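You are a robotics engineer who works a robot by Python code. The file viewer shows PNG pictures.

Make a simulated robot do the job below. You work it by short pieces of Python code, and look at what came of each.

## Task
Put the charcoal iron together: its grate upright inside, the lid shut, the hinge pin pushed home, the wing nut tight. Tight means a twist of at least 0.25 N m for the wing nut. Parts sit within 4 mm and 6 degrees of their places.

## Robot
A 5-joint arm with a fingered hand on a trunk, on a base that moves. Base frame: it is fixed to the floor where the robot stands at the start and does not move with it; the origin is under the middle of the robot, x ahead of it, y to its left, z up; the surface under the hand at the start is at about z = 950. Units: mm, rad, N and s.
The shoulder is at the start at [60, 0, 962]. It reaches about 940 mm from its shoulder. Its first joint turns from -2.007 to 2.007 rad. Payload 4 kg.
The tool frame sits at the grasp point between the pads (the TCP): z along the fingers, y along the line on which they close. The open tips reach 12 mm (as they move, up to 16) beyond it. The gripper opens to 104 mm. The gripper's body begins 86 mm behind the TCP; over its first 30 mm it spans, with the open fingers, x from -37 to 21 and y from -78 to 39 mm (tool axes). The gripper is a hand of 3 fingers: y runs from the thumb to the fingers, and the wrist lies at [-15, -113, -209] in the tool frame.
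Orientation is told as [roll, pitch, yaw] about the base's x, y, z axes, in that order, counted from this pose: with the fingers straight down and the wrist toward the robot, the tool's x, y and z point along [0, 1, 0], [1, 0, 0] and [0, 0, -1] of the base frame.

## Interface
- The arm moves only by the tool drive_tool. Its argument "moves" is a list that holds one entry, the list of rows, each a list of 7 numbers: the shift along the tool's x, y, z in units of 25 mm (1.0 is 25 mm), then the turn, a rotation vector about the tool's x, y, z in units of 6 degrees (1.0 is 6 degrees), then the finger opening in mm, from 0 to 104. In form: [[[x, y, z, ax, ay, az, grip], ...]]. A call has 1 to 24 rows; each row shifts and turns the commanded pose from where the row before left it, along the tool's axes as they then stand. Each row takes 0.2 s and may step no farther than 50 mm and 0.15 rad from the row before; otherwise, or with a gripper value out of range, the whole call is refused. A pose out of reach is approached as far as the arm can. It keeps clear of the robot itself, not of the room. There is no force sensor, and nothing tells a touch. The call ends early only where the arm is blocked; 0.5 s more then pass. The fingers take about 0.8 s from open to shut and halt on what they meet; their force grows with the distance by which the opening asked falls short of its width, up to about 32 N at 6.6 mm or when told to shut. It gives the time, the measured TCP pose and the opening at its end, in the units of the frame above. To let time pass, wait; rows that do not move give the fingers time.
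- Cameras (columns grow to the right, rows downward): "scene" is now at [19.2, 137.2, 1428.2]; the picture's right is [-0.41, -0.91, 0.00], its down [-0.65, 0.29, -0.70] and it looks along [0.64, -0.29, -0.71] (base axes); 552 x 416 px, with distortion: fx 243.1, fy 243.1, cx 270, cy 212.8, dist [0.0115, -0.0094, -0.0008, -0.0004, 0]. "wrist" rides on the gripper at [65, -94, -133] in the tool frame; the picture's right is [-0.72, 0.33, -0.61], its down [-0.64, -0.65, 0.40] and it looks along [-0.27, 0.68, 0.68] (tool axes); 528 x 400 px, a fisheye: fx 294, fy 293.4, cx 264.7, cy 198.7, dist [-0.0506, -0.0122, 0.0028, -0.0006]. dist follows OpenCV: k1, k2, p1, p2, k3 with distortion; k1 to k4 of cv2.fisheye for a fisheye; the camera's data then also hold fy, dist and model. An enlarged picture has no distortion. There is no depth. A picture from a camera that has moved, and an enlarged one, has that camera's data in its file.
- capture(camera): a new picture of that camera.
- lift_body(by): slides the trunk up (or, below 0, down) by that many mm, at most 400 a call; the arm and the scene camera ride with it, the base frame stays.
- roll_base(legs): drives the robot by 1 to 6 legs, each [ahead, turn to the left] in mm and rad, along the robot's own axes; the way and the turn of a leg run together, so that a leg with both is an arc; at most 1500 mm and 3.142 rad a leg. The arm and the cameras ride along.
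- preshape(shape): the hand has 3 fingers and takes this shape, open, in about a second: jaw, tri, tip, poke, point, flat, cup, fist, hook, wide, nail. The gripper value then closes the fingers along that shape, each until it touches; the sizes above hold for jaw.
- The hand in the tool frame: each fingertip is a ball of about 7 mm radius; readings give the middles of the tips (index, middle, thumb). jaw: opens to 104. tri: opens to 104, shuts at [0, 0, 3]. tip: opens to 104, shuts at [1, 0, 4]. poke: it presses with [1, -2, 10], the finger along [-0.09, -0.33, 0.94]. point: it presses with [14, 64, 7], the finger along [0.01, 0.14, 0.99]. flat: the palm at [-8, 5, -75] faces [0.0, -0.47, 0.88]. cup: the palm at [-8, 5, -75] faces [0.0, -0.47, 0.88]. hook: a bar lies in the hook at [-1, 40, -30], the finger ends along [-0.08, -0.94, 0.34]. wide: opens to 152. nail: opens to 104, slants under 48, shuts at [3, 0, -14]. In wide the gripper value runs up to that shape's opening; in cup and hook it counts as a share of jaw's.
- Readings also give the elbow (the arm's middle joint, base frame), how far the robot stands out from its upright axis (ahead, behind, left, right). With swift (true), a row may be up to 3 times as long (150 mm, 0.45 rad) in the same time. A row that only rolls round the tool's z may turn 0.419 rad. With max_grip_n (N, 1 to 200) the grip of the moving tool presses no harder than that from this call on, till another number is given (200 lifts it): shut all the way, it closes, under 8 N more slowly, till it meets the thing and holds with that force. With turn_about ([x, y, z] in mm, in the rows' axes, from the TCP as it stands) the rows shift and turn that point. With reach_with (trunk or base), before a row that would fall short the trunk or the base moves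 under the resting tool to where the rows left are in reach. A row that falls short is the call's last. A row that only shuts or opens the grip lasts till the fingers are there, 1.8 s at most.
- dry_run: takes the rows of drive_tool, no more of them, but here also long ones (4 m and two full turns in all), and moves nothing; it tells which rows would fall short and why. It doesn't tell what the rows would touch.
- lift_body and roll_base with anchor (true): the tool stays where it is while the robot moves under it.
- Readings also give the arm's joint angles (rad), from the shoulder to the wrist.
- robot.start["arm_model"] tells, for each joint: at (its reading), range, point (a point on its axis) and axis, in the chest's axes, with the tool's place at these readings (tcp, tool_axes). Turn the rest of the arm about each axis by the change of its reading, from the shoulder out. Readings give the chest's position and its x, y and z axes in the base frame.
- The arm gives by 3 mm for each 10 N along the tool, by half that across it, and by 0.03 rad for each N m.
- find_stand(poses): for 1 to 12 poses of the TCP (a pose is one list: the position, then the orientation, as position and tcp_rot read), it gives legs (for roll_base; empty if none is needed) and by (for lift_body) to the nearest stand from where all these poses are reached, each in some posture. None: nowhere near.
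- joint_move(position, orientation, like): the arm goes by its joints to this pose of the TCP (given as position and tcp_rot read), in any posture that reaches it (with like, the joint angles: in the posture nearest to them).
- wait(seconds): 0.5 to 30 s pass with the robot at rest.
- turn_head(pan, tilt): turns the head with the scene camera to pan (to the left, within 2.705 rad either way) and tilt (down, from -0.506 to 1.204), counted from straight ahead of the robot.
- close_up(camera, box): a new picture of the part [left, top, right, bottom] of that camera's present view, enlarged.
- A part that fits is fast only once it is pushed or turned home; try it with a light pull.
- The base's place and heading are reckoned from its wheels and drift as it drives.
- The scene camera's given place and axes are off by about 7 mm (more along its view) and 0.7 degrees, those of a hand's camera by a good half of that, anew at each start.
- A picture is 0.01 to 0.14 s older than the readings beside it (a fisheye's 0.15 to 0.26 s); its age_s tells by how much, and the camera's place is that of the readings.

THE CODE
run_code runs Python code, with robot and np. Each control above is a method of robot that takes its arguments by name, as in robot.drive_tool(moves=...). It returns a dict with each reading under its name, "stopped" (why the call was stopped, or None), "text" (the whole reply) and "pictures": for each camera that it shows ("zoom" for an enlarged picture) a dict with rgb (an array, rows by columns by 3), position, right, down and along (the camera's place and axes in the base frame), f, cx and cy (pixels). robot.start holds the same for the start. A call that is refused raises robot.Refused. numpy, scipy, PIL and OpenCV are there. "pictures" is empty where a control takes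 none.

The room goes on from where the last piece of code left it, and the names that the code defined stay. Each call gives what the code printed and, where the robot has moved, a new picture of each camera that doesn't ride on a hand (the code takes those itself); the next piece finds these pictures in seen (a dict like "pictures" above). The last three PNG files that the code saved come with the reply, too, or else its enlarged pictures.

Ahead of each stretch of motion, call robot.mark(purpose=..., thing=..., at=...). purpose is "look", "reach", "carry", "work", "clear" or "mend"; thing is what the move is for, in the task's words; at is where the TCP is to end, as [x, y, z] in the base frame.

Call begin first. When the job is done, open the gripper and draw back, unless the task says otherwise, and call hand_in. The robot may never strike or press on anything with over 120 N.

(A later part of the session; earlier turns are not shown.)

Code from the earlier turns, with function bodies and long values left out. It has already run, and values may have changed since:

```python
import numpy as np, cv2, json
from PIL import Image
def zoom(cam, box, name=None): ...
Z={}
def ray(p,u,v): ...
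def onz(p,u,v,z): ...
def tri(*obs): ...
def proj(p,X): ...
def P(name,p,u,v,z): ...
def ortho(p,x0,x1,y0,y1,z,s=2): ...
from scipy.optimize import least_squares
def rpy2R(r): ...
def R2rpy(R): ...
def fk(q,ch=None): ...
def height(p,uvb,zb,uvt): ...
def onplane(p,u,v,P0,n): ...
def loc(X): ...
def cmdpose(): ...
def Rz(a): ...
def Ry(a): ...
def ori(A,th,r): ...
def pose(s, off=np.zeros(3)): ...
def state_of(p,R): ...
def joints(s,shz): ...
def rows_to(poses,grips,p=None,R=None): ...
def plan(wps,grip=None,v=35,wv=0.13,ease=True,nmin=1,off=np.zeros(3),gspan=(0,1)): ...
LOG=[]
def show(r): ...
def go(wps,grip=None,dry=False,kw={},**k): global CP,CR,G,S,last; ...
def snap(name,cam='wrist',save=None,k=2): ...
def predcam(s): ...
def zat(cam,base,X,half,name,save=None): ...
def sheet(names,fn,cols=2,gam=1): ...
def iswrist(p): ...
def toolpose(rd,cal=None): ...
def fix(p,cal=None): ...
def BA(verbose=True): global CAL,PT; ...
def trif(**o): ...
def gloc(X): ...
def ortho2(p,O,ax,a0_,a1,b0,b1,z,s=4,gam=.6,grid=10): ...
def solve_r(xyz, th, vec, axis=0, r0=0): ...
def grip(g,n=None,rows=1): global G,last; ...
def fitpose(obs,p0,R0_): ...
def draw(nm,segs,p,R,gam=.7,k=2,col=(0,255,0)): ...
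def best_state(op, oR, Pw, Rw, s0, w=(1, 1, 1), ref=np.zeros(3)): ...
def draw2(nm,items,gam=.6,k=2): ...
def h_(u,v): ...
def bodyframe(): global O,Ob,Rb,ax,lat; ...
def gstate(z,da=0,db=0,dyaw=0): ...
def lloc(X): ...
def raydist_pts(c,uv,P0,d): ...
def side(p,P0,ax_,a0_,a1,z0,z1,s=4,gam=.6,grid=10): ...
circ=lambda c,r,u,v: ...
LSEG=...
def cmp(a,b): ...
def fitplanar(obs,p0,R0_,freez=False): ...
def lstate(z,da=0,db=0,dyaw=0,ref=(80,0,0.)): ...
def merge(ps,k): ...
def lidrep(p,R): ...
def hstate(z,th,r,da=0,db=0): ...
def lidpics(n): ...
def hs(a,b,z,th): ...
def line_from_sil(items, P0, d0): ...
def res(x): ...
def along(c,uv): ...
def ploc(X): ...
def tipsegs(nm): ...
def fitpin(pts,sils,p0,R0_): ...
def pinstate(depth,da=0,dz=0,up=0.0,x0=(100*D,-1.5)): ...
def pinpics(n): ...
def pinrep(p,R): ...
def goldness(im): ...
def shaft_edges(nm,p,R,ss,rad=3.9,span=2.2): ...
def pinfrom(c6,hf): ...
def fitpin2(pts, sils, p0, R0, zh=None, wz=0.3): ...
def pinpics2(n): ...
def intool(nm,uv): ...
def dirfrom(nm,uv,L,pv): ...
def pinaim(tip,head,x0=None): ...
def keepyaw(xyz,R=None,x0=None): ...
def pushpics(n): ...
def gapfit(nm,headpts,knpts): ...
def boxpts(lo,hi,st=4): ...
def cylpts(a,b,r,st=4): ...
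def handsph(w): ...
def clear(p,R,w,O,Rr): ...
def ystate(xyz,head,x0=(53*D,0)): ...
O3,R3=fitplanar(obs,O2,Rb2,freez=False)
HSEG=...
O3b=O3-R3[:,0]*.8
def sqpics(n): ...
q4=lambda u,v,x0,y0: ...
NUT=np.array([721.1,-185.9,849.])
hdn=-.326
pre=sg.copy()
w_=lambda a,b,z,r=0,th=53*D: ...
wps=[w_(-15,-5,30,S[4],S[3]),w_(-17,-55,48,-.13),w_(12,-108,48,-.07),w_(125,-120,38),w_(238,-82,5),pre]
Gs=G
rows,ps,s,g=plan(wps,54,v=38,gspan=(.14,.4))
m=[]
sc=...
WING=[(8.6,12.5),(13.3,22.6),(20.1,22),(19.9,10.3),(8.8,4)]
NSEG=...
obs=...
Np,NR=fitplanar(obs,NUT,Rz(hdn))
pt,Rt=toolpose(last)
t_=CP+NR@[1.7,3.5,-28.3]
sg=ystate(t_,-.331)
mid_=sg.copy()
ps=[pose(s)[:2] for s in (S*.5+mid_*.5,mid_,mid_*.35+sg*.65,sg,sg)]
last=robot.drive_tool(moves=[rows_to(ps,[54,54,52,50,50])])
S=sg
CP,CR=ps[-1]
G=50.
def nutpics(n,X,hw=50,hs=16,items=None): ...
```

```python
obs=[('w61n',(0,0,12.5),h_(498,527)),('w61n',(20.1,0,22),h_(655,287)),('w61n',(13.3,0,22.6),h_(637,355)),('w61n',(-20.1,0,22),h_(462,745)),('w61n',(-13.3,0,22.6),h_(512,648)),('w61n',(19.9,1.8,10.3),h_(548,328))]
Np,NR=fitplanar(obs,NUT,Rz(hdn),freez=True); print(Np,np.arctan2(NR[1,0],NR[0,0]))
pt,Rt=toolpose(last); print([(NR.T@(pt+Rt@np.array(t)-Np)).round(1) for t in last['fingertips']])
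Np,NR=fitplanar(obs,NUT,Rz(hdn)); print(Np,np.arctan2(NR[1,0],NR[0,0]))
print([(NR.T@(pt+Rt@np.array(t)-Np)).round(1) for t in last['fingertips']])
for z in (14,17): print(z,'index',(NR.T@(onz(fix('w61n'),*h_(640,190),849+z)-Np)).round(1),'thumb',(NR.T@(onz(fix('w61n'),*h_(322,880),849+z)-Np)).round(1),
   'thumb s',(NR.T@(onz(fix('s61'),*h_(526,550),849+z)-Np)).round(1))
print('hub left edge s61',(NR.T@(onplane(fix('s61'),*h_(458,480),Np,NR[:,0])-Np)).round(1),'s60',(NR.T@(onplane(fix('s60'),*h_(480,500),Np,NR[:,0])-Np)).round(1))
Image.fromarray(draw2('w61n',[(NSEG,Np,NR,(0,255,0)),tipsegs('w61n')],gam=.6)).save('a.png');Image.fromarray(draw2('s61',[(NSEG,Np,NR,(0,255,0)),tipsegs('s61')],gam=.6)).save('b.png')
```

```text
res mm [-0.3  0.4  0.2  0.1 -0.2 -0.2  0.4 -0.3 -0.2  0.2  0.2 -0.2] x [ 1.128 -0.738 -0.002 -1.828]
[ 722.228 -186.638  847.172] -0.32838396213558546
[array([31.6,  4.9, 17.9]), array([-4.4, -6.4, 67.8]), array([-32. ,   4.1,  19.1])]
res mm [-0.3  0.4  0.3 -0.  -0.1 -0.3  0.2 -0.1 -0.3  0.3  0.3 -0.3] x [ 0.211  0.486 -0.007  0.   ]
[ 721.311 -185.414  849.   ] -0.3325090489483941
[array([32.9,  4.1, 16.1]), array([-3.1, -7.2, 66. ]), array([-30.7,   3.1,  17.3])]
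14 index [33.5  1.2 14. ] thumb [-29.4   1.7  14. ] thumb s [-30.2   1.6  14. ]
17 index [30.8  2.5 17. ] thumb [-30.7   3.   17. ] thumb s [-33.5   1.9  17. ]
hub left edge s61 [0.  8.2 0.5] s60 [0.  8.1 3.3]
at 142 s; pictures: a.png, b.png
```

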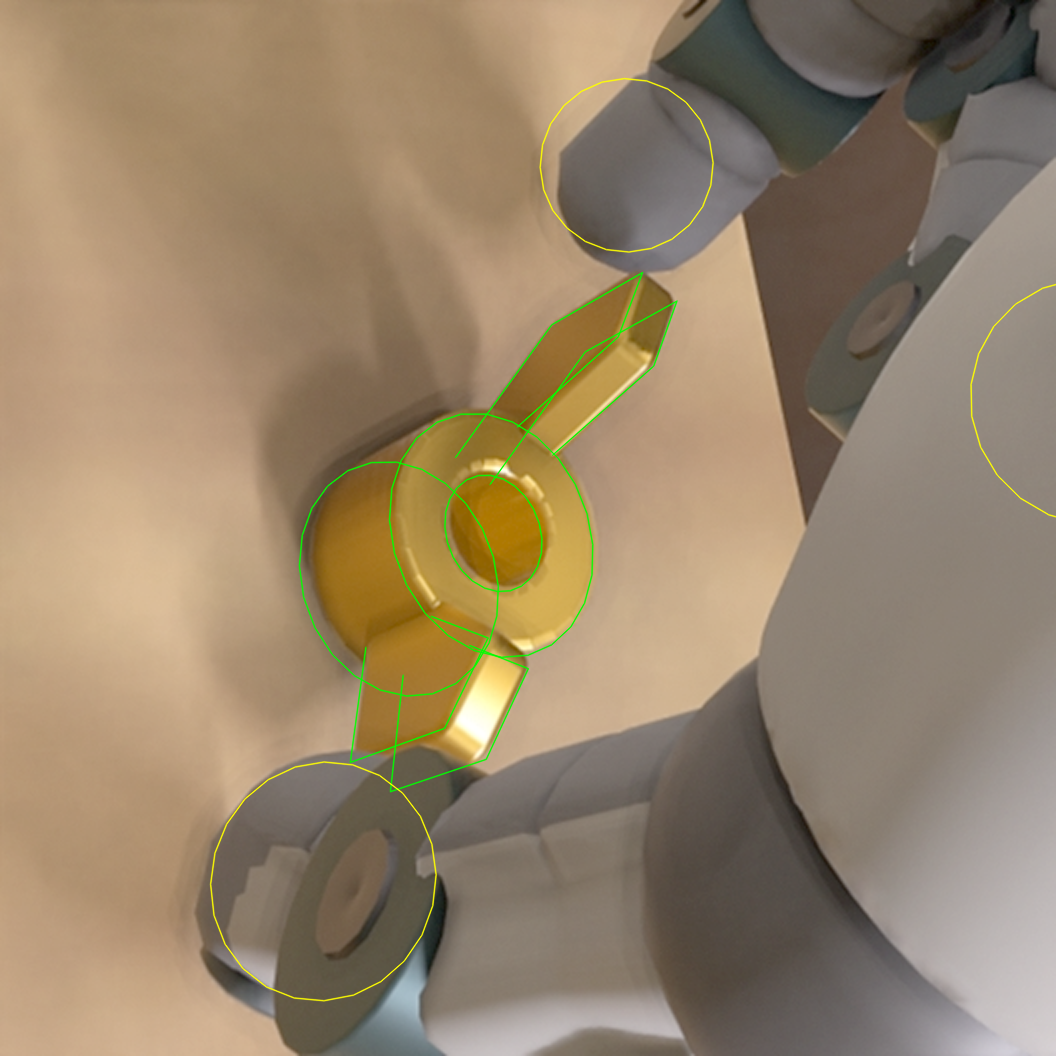

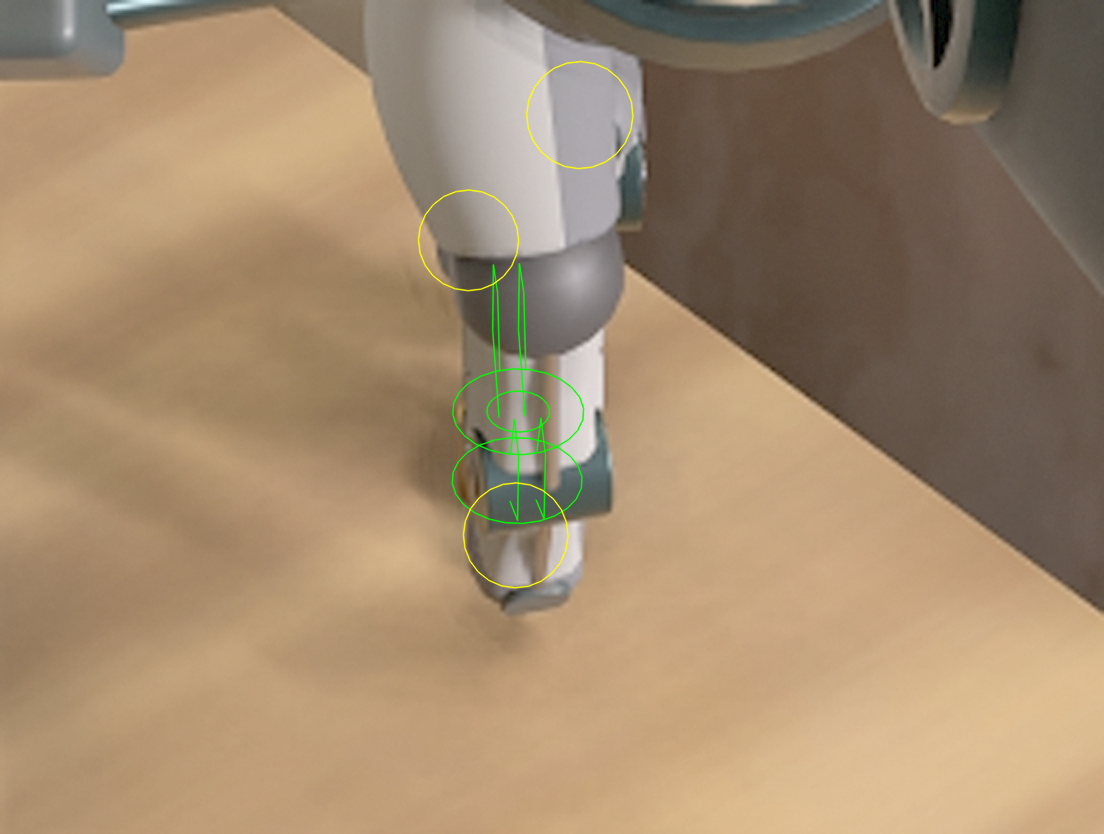

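```python
sg=ystate(CP+NR@[-.6,-2.3,0],-.333)
robot.mark(purpose='reach',thing='wing nut',at=[float(v) for v in sg[:3]])
ps=[pose(sg)[:2]]*2
last=robot.drive_tool(moves=[rows_to(ps,[50,46])+[[0,0,0,0,0,0,0]]],max_grip_n=6); LOG.append(last); S=sg; CP,CR=ps[-1]; G=0.; show(last)
nutpics(62,NUT+[0,0,16],50)
```

```text
stopped None t 143.1 pos [720.9, -184.4, 869.6] rot [0.028, 0.002, -0.334] w 35.6 chest [-0.3, 0.6, 1062.1] q [0.297, 0.812, 0.0, 1.431, 0.0, 0.255, 0.045]
  err [-1.6  0.7  0.4] [ 0.001  0.002 -0.001] tips [[0.8, 24.8, 3.6], [-9.1, -2.7, -52.3], [0.5, -27.0, 2.6]]
at 143 s; pictures: scene, a.png, b.png
```

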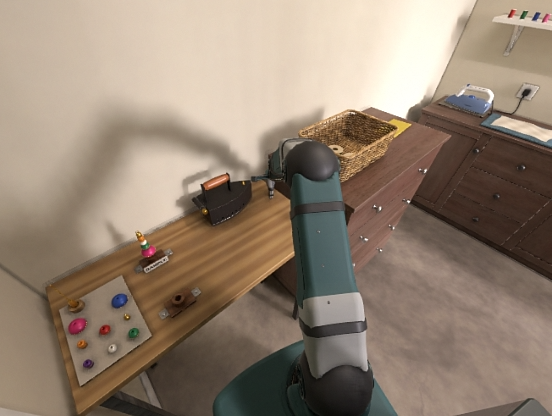

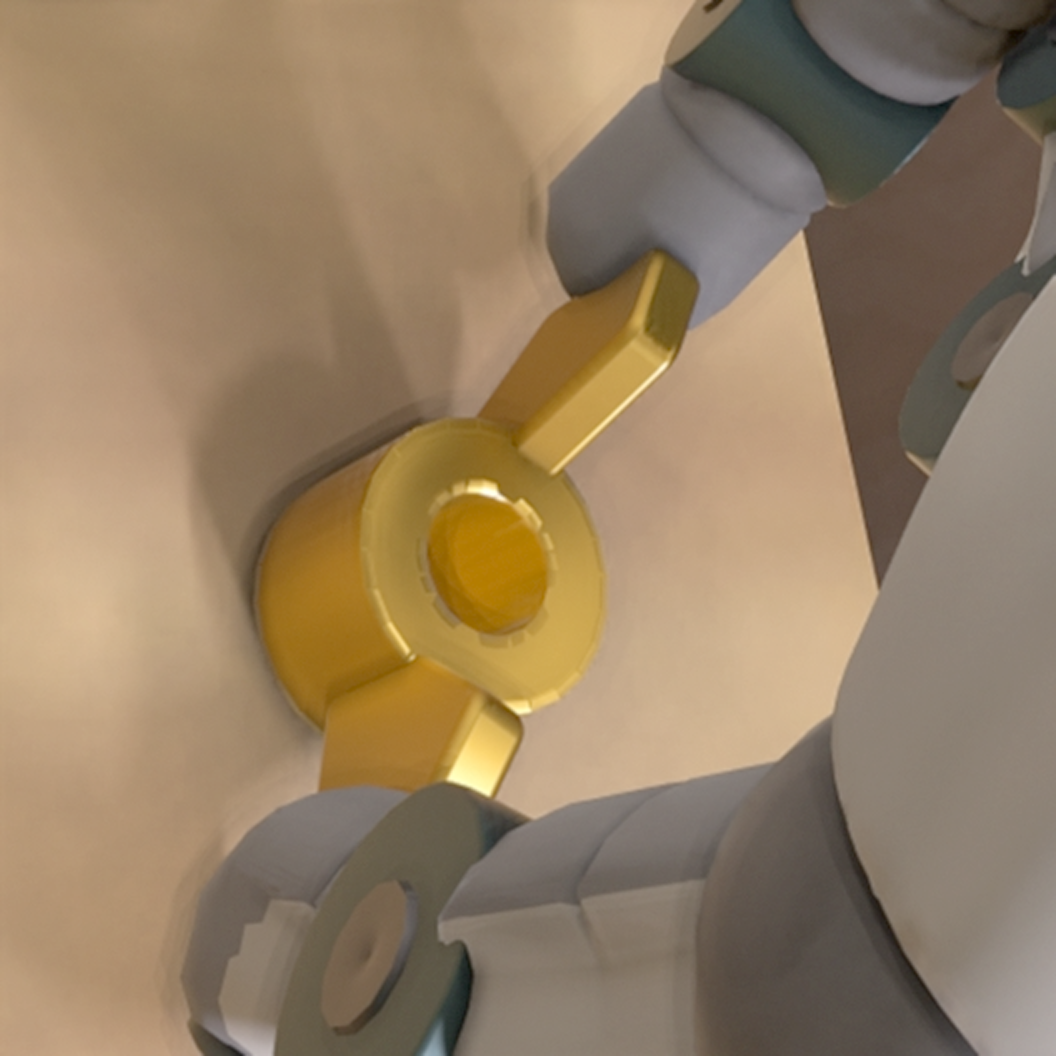

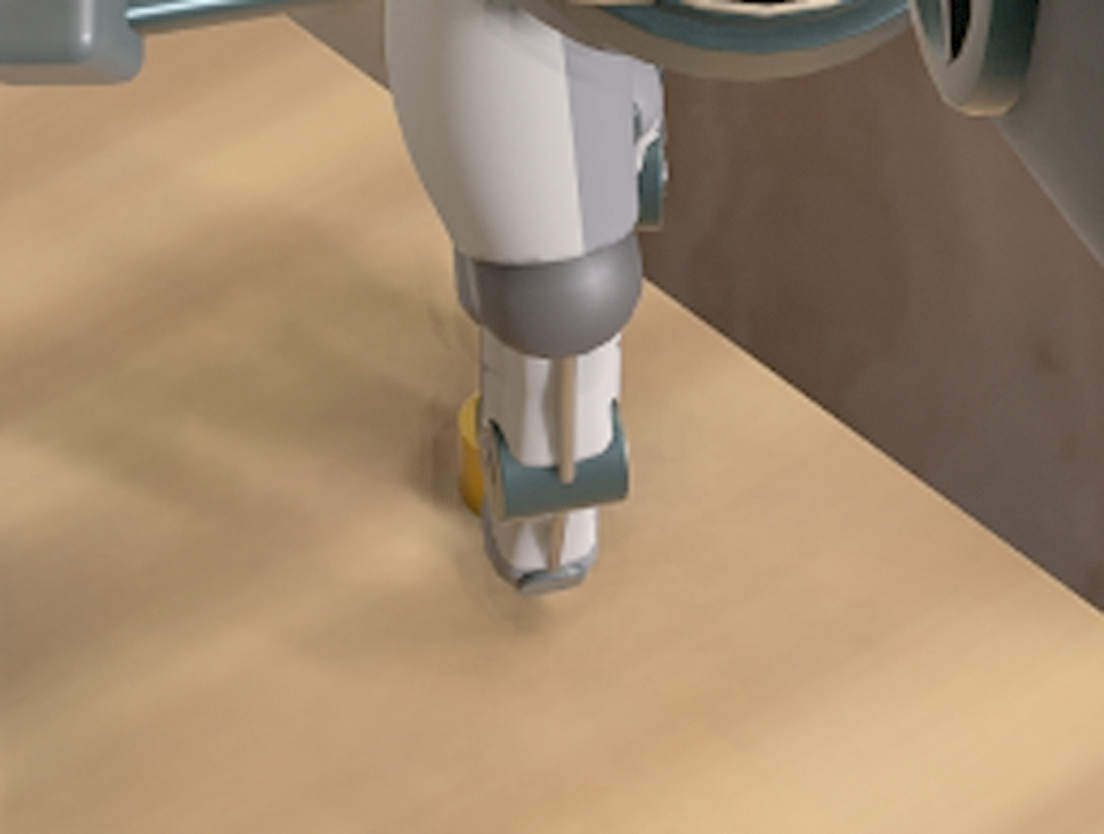

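```python
obs=[('w62n',(0,0,12.5),h_(487,563)),('w62n',(20.1,0,22),h_(677,266)),('w62n',(13.3,0,22.6),h_(655,350)),('w62n',(-13.3,0,22.6),h_(505,712)),('w62n',(8.6,0,12.5),h_(534,458))]
Np,NR=fitplanar(obs,NUT,Rz(hdn)); print(Np,np.arctan2(NR[1,0],NR[0,0]))
pt,Rt=toolpose(last); np_,nR_=Rt.T@(Np-pt),Rt.T@NR; print('nut in tool',np_.round(1))
ST,e=tri((fix('s60s'),262.5,177.5),(fix('w55n'),*h_(620,557))); print('stud top',ST,e,R3.T@(ST-O3b), onz(fix('s60s'),262.5,177.5,945.8))
def nutstate(X,x0=None):
    s=least_squares(lambda x: (pose([*X,*x],np_)[1]@nR_[:,2])[:2],S[3:] if x0 is None else x0); p,R,A=pose([*X,*s.x],np_); return np.r_[p,s.x]
STUD=np.r_[onz(fix('s60s'),262.5,177.5,945.8)[:2]*.5+ST[:2]*.5,945.8]
pre=nutstate(STUD+[0,0,13]); print(pre,clear(*pose(pre)[:2],36,O3b,R3))
seat=nutstate(STUD-[0,0,11.3]); print(clear(*pose(seat)[:2],36,O3b,R3))
wps=[np.r_[CP+[0,0,35],S[3:]],np.r_[724,-165,965,S[3:]],np.r_[729,-120,988,pre[3:]],pre]
robot.mark(purpose='carry',thing='wing nut',at=[float(v) for v in seat[:3]])
rows,ps,s,g=plan(wps,v=24)
print([tuple((R3.T@(p+R@np_-O3b)).round().astype(int).tolist()) for p,R in ps])
last=robot.drive_tool(moves=[rows+[[0,0,0,0,0,0,0]]]); LOG.append(last); S=s; CP,CR=ps[-1]; show(last)
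nutpics(63,STUD+[0,0,12],50,14)
```

```text
res mm [-0.2  0.4  0.4 -0.1  0.  -0.4 -0.1  0.3 -0.  -0.2] x [-1.473  0.143  0.004  0.   ]
[ 719.627 -185.757  849.   ] -0.32169076797698926
nut in tool [-2.3 -0.7 20.5]
stud top [730.  -77.1 947.6] [0.4, 0.4] [172.724  -5.196  13.075] [732.819 -77.886 945.8  ]
[732.45  -75.951 979.4     0.927   0.047] {'post': (np.float64(35.3), np.float64(40.2)), 'handle': (np.float64(38.3), np.float64(41.2)), 'lid': (np.float64(33.9), np.float64(106.0)), 'hinge': (np.float64(162.5), np.float64(168.7)), 'bmax': 50}
{'post': (np.float64(33.1), np.float64(25.3)), 'handle': (np.float64(35.6), np.float64(28.8)), 'lid': (np.float64(9.7), np.float64(81.7)), 'hinge': (np.float64(157.8), np.float64(146.5)), 'bmax': 50}
[(276, -43, -75), (276, -43, -53), (274, -42, -31), (267, -40, -9), (258, -36, 9), (243, -31, 22), (223, -22, 32), (204, -15, 32), (184, -8, 29), (173, -4, 24)]
stopped None t 145.7 pos [730.4, -76.7, 979.1] rot [0.029, 0.003, -0.174] w 35.1 chest [-0.2, 0.7, 1062.1] q [0.138, 0.621, 0.0, 1.424, 0.0, 0.452, 0.045]
  err [-2.1 -0.7 -0.3] [0.001 0.001 0.   ] tips [[-0.8, 24.4, 3.8], [-8.4, -2.0, -57.8], [-0.8, -26.0, 3.0]]
at 146 s; pictures: scene, a.png, b.png
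```

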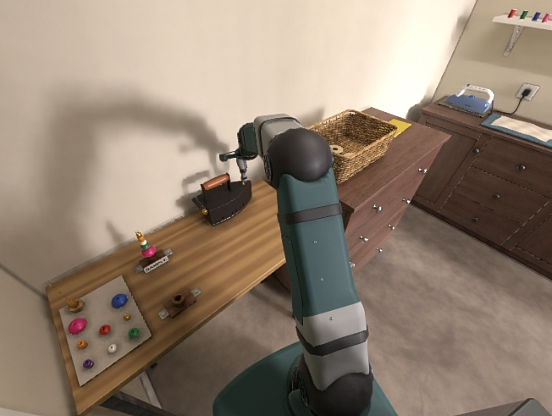

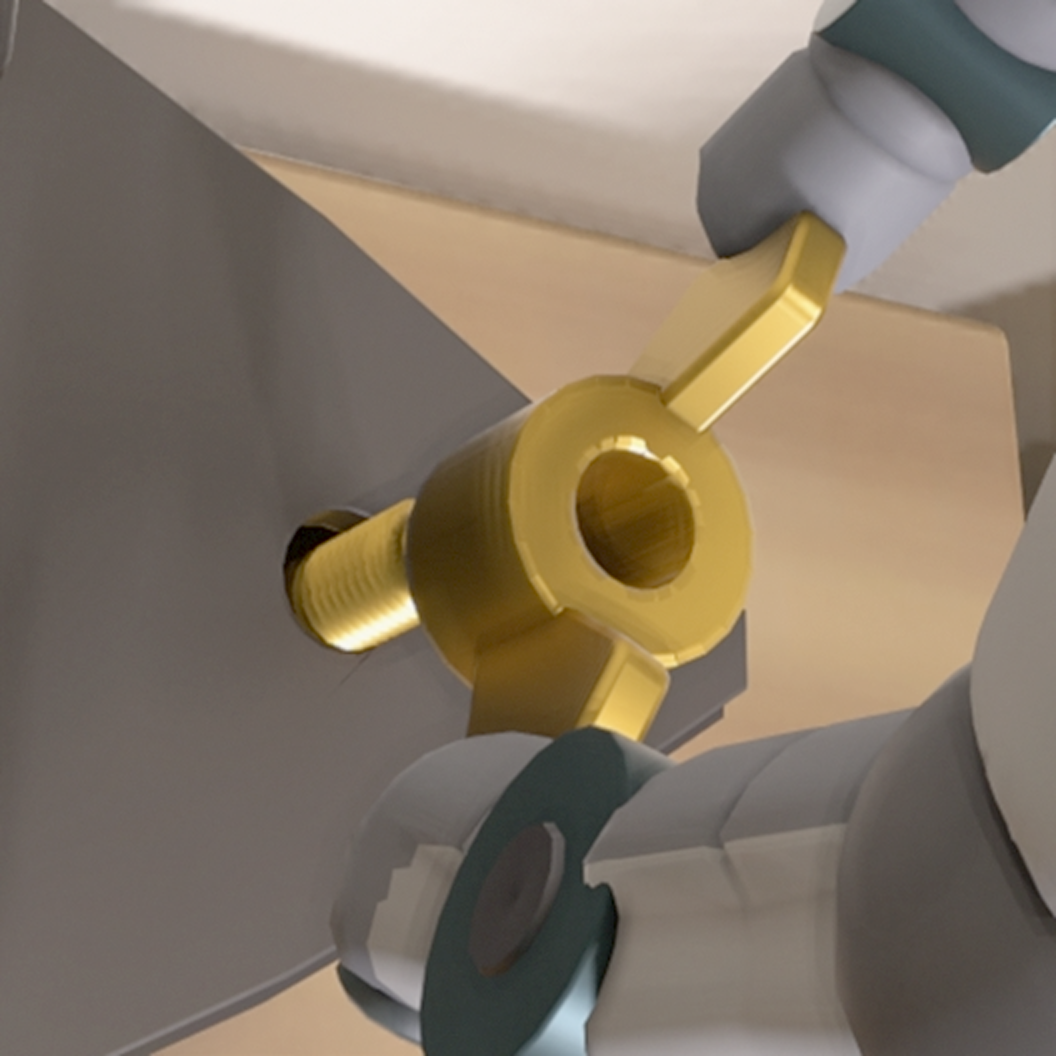

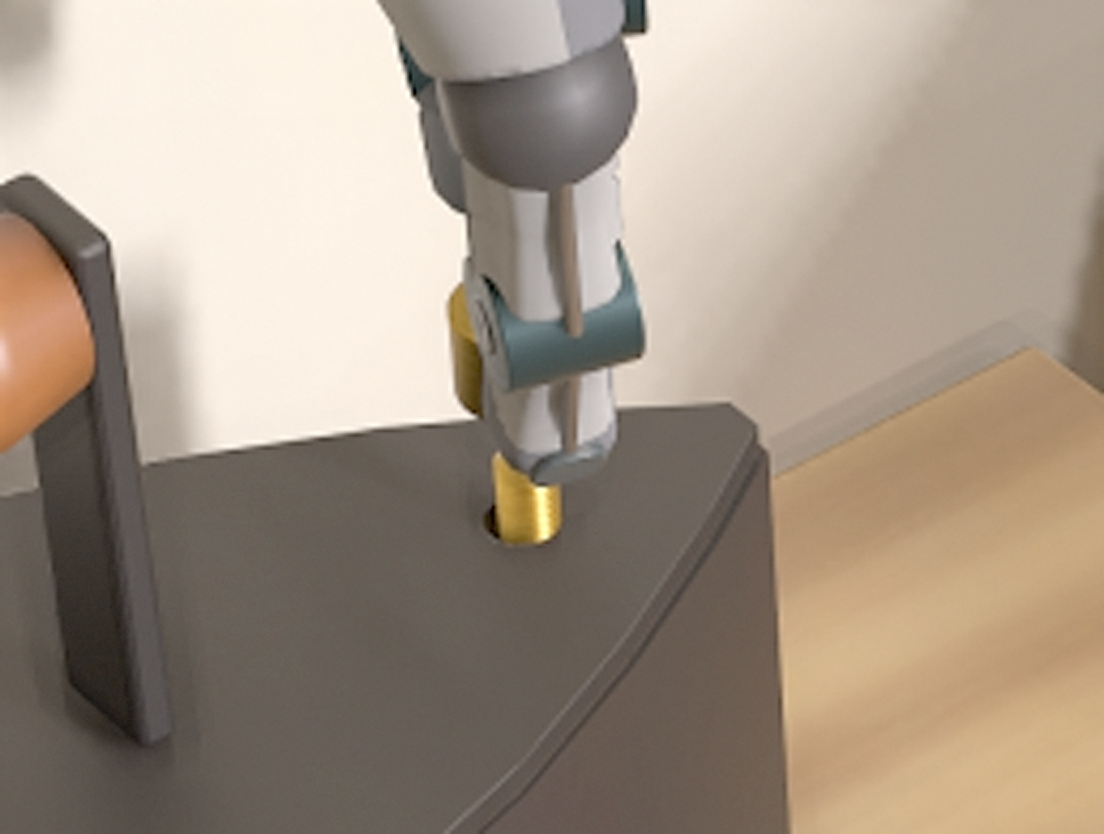

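```python
def sil_off(nm,uv,X0):
    # signed distance of a picture ray from the upright line through X0 (plus = left of it as the camera sees it)
    o,d=ray(fix(nm),*h_(*uv)); n=np.cross([0,0,1],d); n/=np.linalg.norm(n); return (o-X0)@n,n
pt,Rt=toolpose(last); Np,NR=pt+Rt@np_,Rt@nR_
obs=[('w63n',(0,0,12.5),h_(634,518)),('w63n',(20.1,0,22),h_(825,226)),('w63n',(13.3,0,22.6),h_(803,305)),('w63n',(-13.3,0,22.6),h_(650,663)),('w63n',(8.6,0,12.5),h_(682,416))]
Np,NR=fitplanar(obs,Np,NR); print('nut',Np,NR[:,2].round(3),'in tool',(Rt.T@(Np-pt)).round(1))
Sb=onz(fix('w63n'),*h_(342,600),934.5); print('stud base',Sb,'nut-stud',(Np-Sb).round(1))
for nm,pts in (('w63n',[(312,551),(403,501),(367,649),(417,625)]),('s63',[(494,460),(497,520),(560,490),(562,522)])):
    print(nm,'stud',[round(sil_off(nm,uv,Sb)[0],2) for uv in pts],sil_off(nm,pts[0],Sb)[1].round(2))
for nm,pts in (('w63n',[(450,455),(530,403),(560,388),(720,640)]),('s63',[(448,312),(452,350),(457,395)])):
    print(nm,'hub',[round(sil_off(nm,uv,Sb)[0],2) for uv in pts])
print('hub centre w',sil_off('w63n',(634,518),Sb)[0])
STS=[circ([0,0,z],r,[1,0,0],[0,1,0]) for z,r in ((0,4),(9.3,4),(11.3,3))]
it=[(NSEG,Np,NR,(0,255,0)),(STS,Sb,np.eye(3),(0,255,255))]
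Image.fromarray(draw2('w63n',it,gam=.6)).save('a.png');Image.fromarray(draw2('s63',it,gam=.6)).save('b.png')
```

```text
res mm [-0.2  0.3  0.5 -0.2  0.  -0.2 -0.1  0.3 -0.  -0.3] x [-1.824  0.616 -0.014  0.   ]
nut [727.52  -77.602 958.499] [ 0.001 -0.001  1.   ] in tool [-2.  -2.6 20.6]
stud base [732.181 -76.677 934.5  ] nut-stud [-4.7 -0.9 24. ]
w63n stud [np.float64(3.96), np.float64(3.97), np.float64(-3.77), np.float64(-3.79)] [ 0.64  0.77 -0.  ]
s63 stud [np.float64(3.2), np.float64(3.48), np.float64(-4.73), np.float64(-4.66)] [ 0.28  0.96 -0.  ]
w63n hub [np.float64(5.12), np.float64(5.53), np.float64(5.43), np.float64(-12.42)]
s63 hub [np.float64(7.24), np.float64(7.18), np.float64(7.07)]
hub centre w -3.7094068822804847
at 146 s; pictures: a.png, b.png
```

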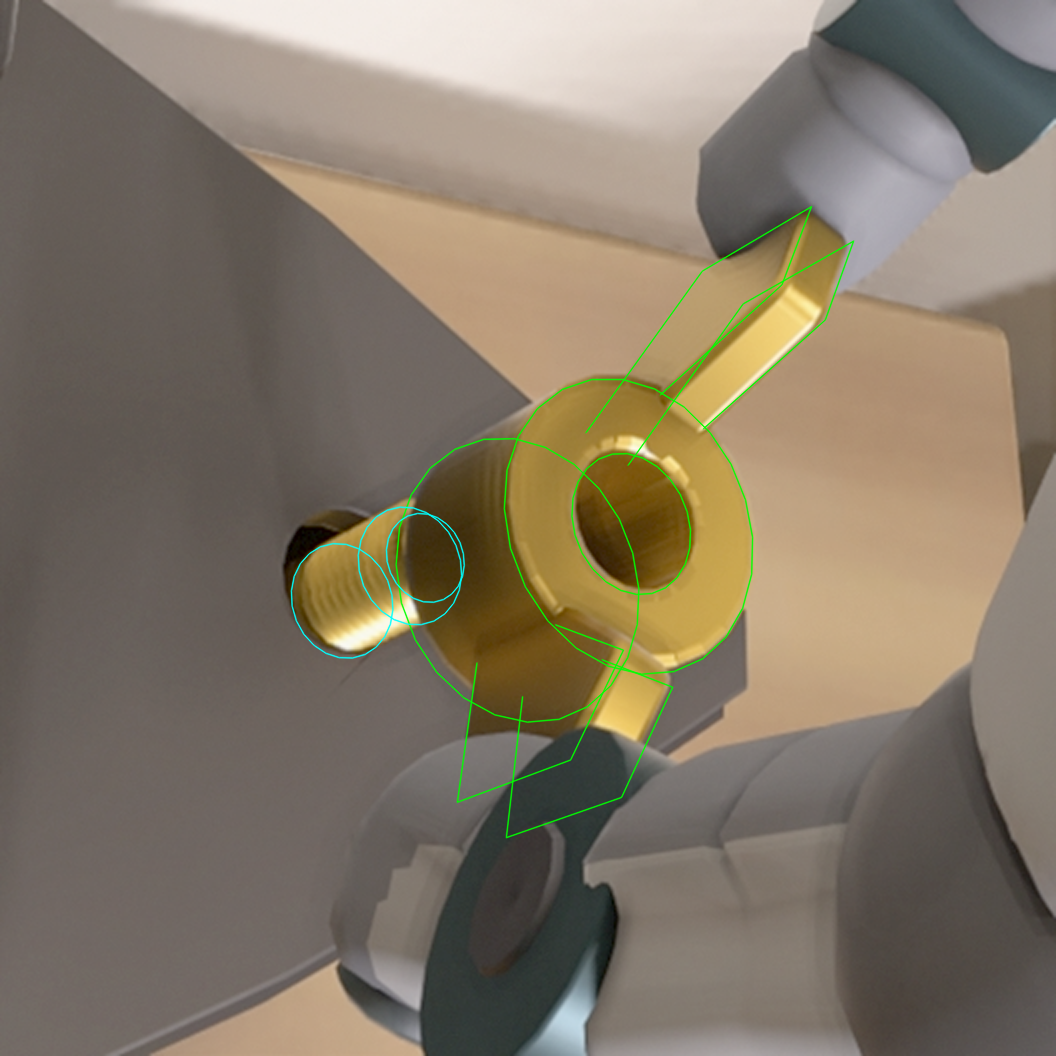

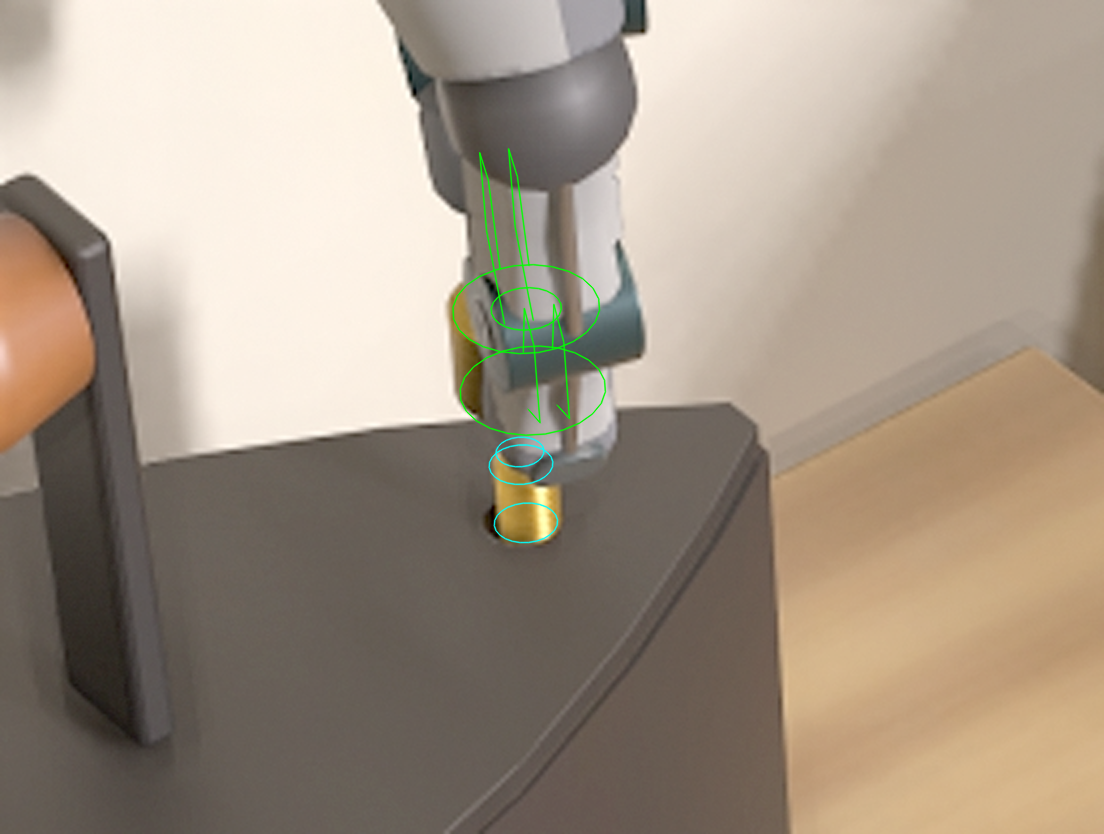

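```python
s2=keepyaw(CP+[6.0,-.2,-10]); s1=s2.copy(); s1[2]+=4.5
robot.mark(purpose='carry',thing='wing nut',at=[float(v) for v in s2[:3]-[0,0,8]])
ps=[pose(s)[:2] for s in (s1,s2,s2)]
last=robot.drive_tool(moves=[rows_to(ps,[0]*3)]); LOG.append(last); S=s2; CP,CR=ps[-1]; show(last)
nutpics(64,STUD+[0,0,5],36,10)
```

```text
stopped None t 146.5 pos [737.5, -76.7, 967.6] rot [0.029, 0.003, -0.174] w 35.1 chest [-0.2, 0.6, 1062.1] q [0.138, 0.653, 0.0, 1.4, 0.0, 0.443, 0.047]
  err [-1.  -0.5 -1.8] [0.001 0.001 0.   ] tips [[-0.8, 24.4, 3.8], [-8.4, -2.0, -57.8], [-0.8, -26.0, 3.0]]
at 147 s; pictures: scene, a.png, b.png
```

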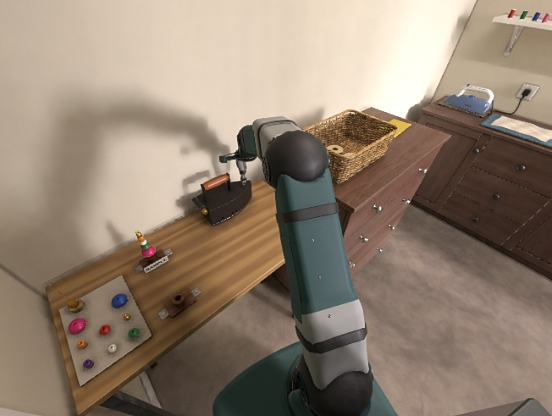

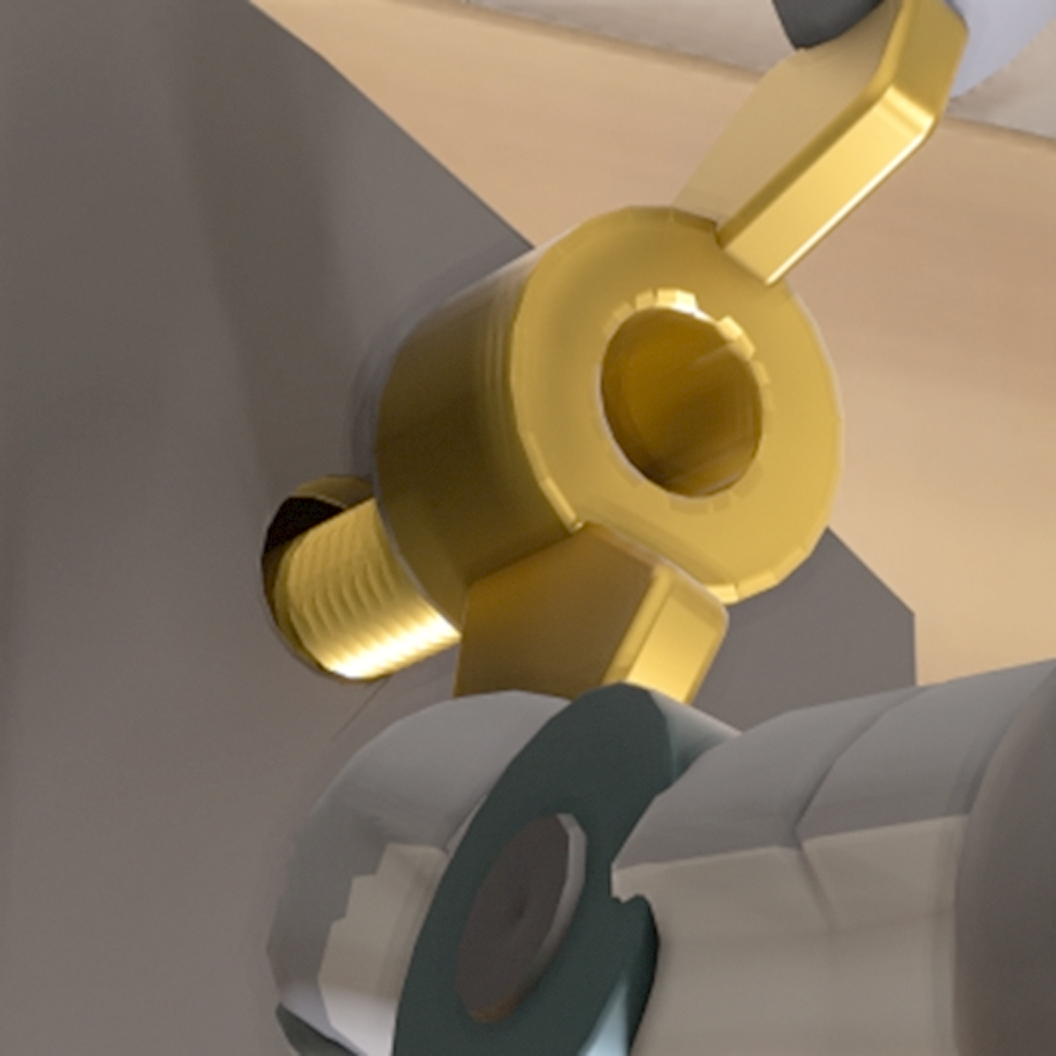

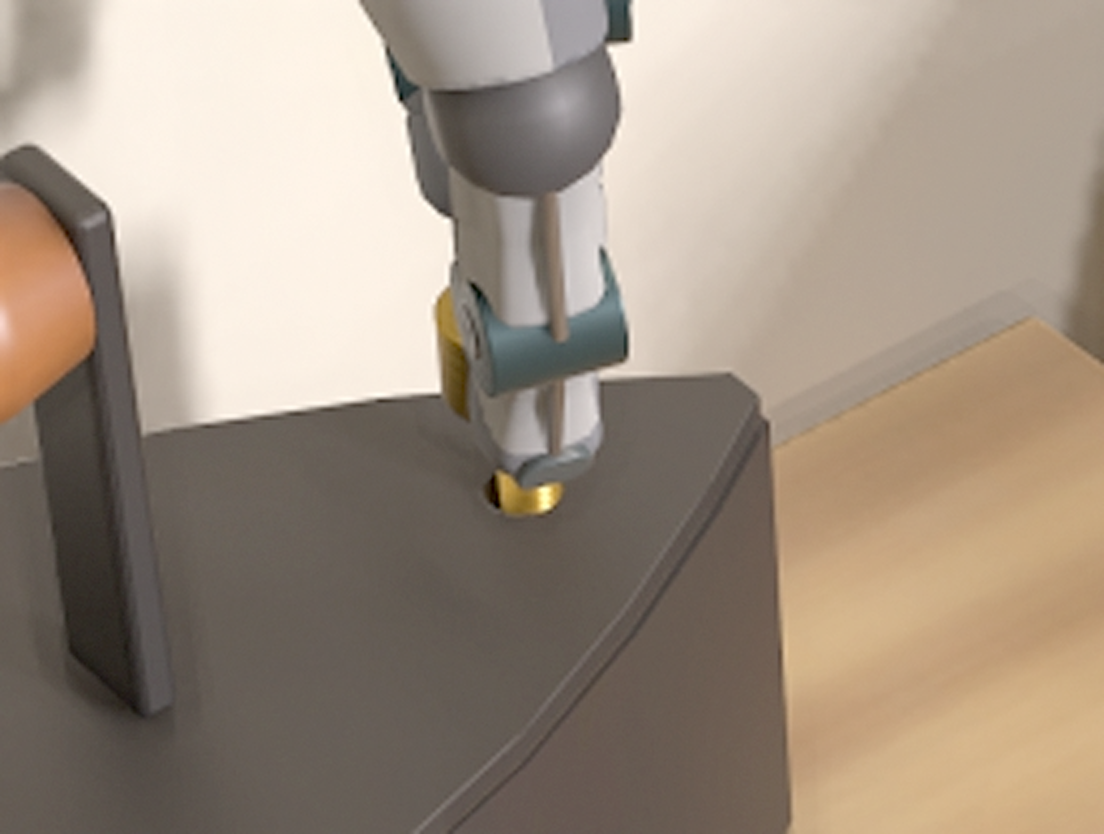

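```python
pt0,Rt0=toolpose(Z['w63']['rd']); np_,nR_=Rt0.T@(Np-pt0),Rt0.T@NR
pt,Rt=toolpose(last); Np,NR=pt+Rt@np_,Rt@nR_
obs=[('w64n',(0,0,12.5),h_(681,402)),('w64n',(13.3,0,22.6),h_(908,108)),('w64n',(-13.3,0,22.6),h_(700,597)),('w64n',(8.6,0,12.5),h_(745,262))]
Np,NR=fitplanar(obs,Np,NR); print('nut',Np,'in tool',(Rt.T@(Np-pt)).round(1))
Sb=onz(fix('w64n'),*h_(345,607),934.5); print('stud base',Sb,'nut-stud',(Np-Sb).round(1))
for nm,pts in (('w64n',[(305,535),(372,499),(380,677),(455,641)]),('s64',[(497,488),(562,492)])):
    print(nm,'stud',[round(float(sil_off(nm,uv,Sb)[0]),2) for uv in pts],sil_off(nm,pts[0],Sb)[1].round(2))
for nm,pts in (('w64n',[(440,308),(535,248),(780,580),(681,402)]),('s64',[(435,315),(438,350),(443,395)])):
    print(nm,'hub',[round(float(sil_off(nm,uv,Sb)[0]),2) for uv in pts])
it=[(NSEG,Np,NR,(0,255,0)),(STS,Sb,np.eye(3),(0,255,255))]
Image.fromarray(draw2('w64n',it,gam=.6)).save('a.png');Image.fromarray(draw2('s64',it,gam=.6)).save('b.png')
```

```text
res mm [-0.1  0.1  0.   0.1  0.   0.   0.  -0.2] x [ 1.808 -1.29  -0.003  0.   ]
nut [736.427 -78.893 946.999] in tool [-2.9 -0.6 20.5]
stud base [732.331 -77.277 934.5  ] nut-stud [ 4.1 -1.6 12.5]
w64n stud [3.94, 4.02, -3.71, -3.61] [ 0.68  0.74 -0.  ]
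s64 stud [3.99, -4.14] [ 0.28  0.96 -0.  ]
w64n hub [10.32, 10.58, -6.82, 1.73]
s64 hub [9.73, 9.76, 9.66]
at 147 s; pictures: a.png, b.png
```

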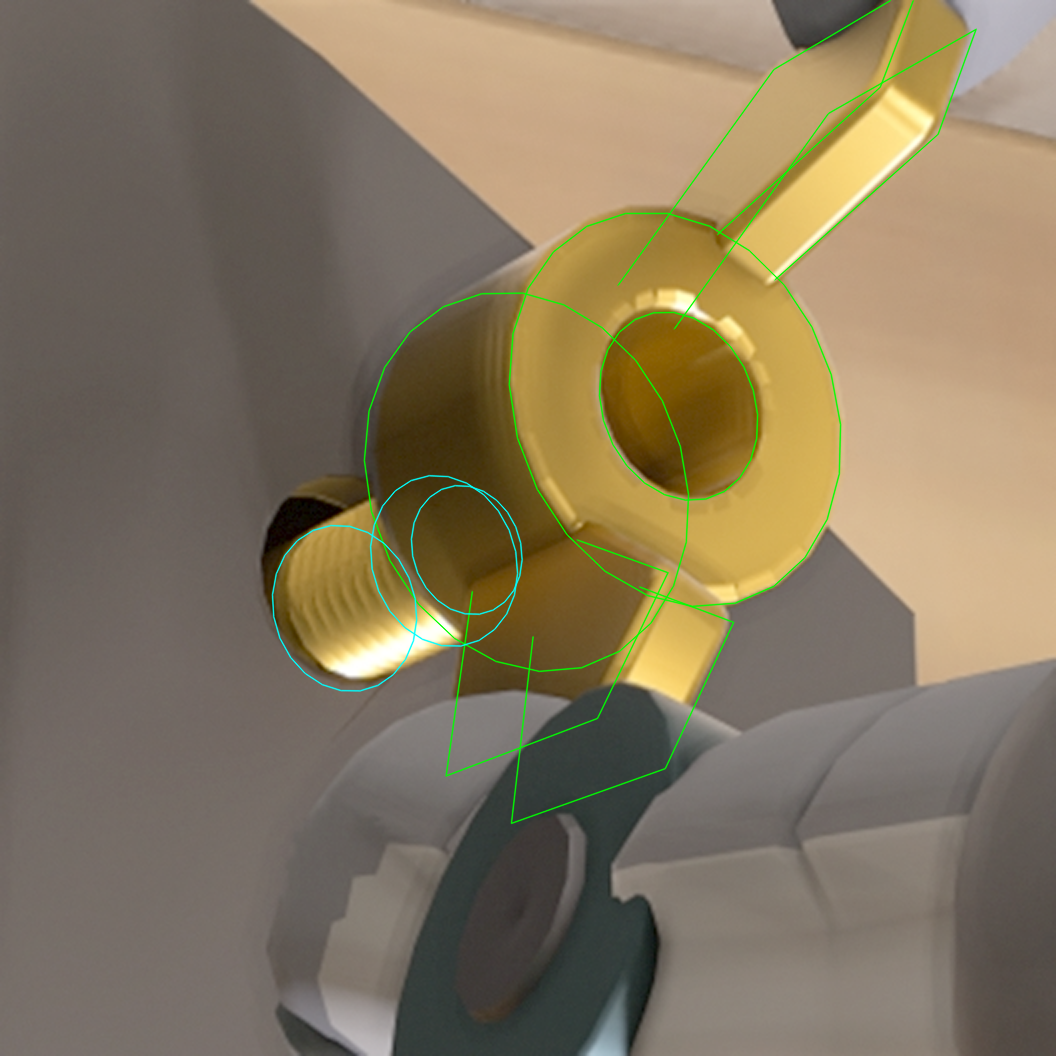

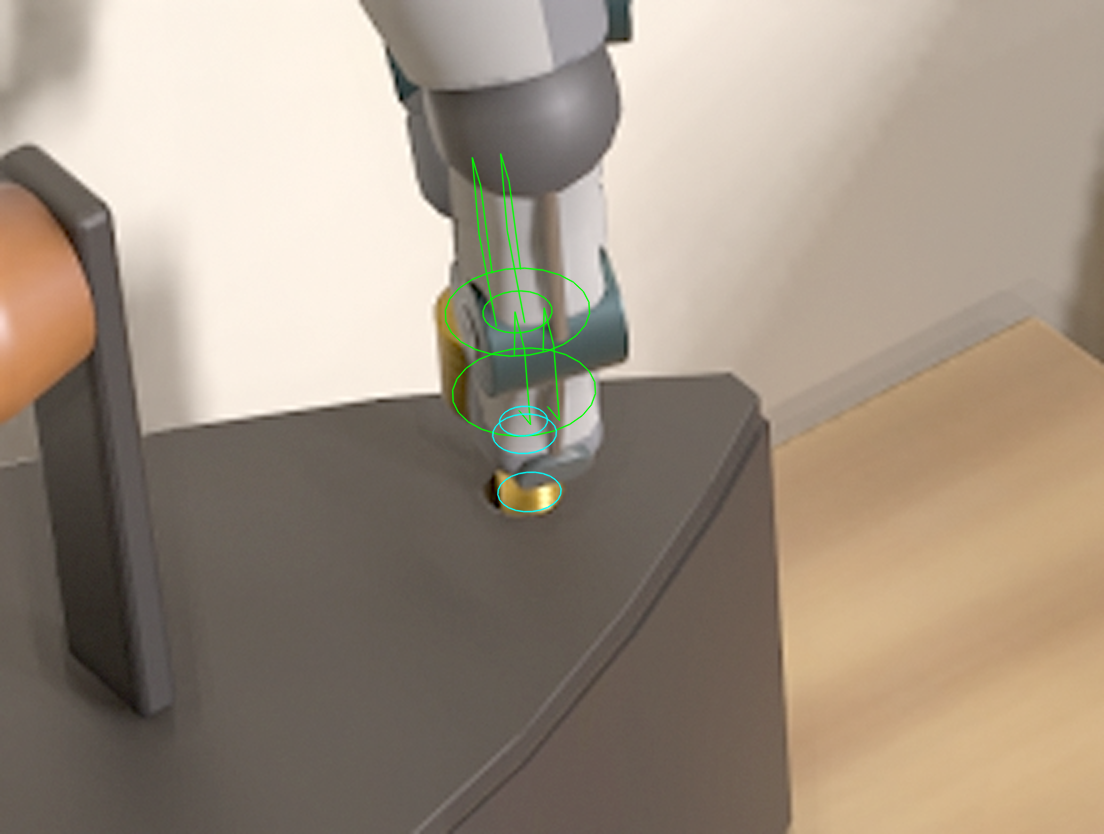

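```python
s2=keepyaw(CP+[-2.0,-.2,-3])
ps=[pose(s)[:2] for s in (s2,s2)]
last=robot.drive_tool(moves=[rows_to(ps,[0]*2)]); LOG.append(last); S=s2; CP,CR=ps[-1]; show(last)
nutpics(65,STUD+[0,0,5],36,10)
```

```text
stopped None t 147.3 pos [736.4, -77.1, 966.7] rot [0.029, 0.003, -0.174] w 37.8 chest [-0.3, 0.6, 1062.1] q [0.136, 0.651, 0.0, 1.412, 0.0, 0.433, 0.047]
  err [-0.1 -0.7  0.3] [0.001 0.001 0.   ] tips [[1.3, 24.2, 3.7], [-9.2, -2.6, -58.9], [0.2, -26.8, 2.7]]
at 147 s; pictures: scene, a.png, b.png
```

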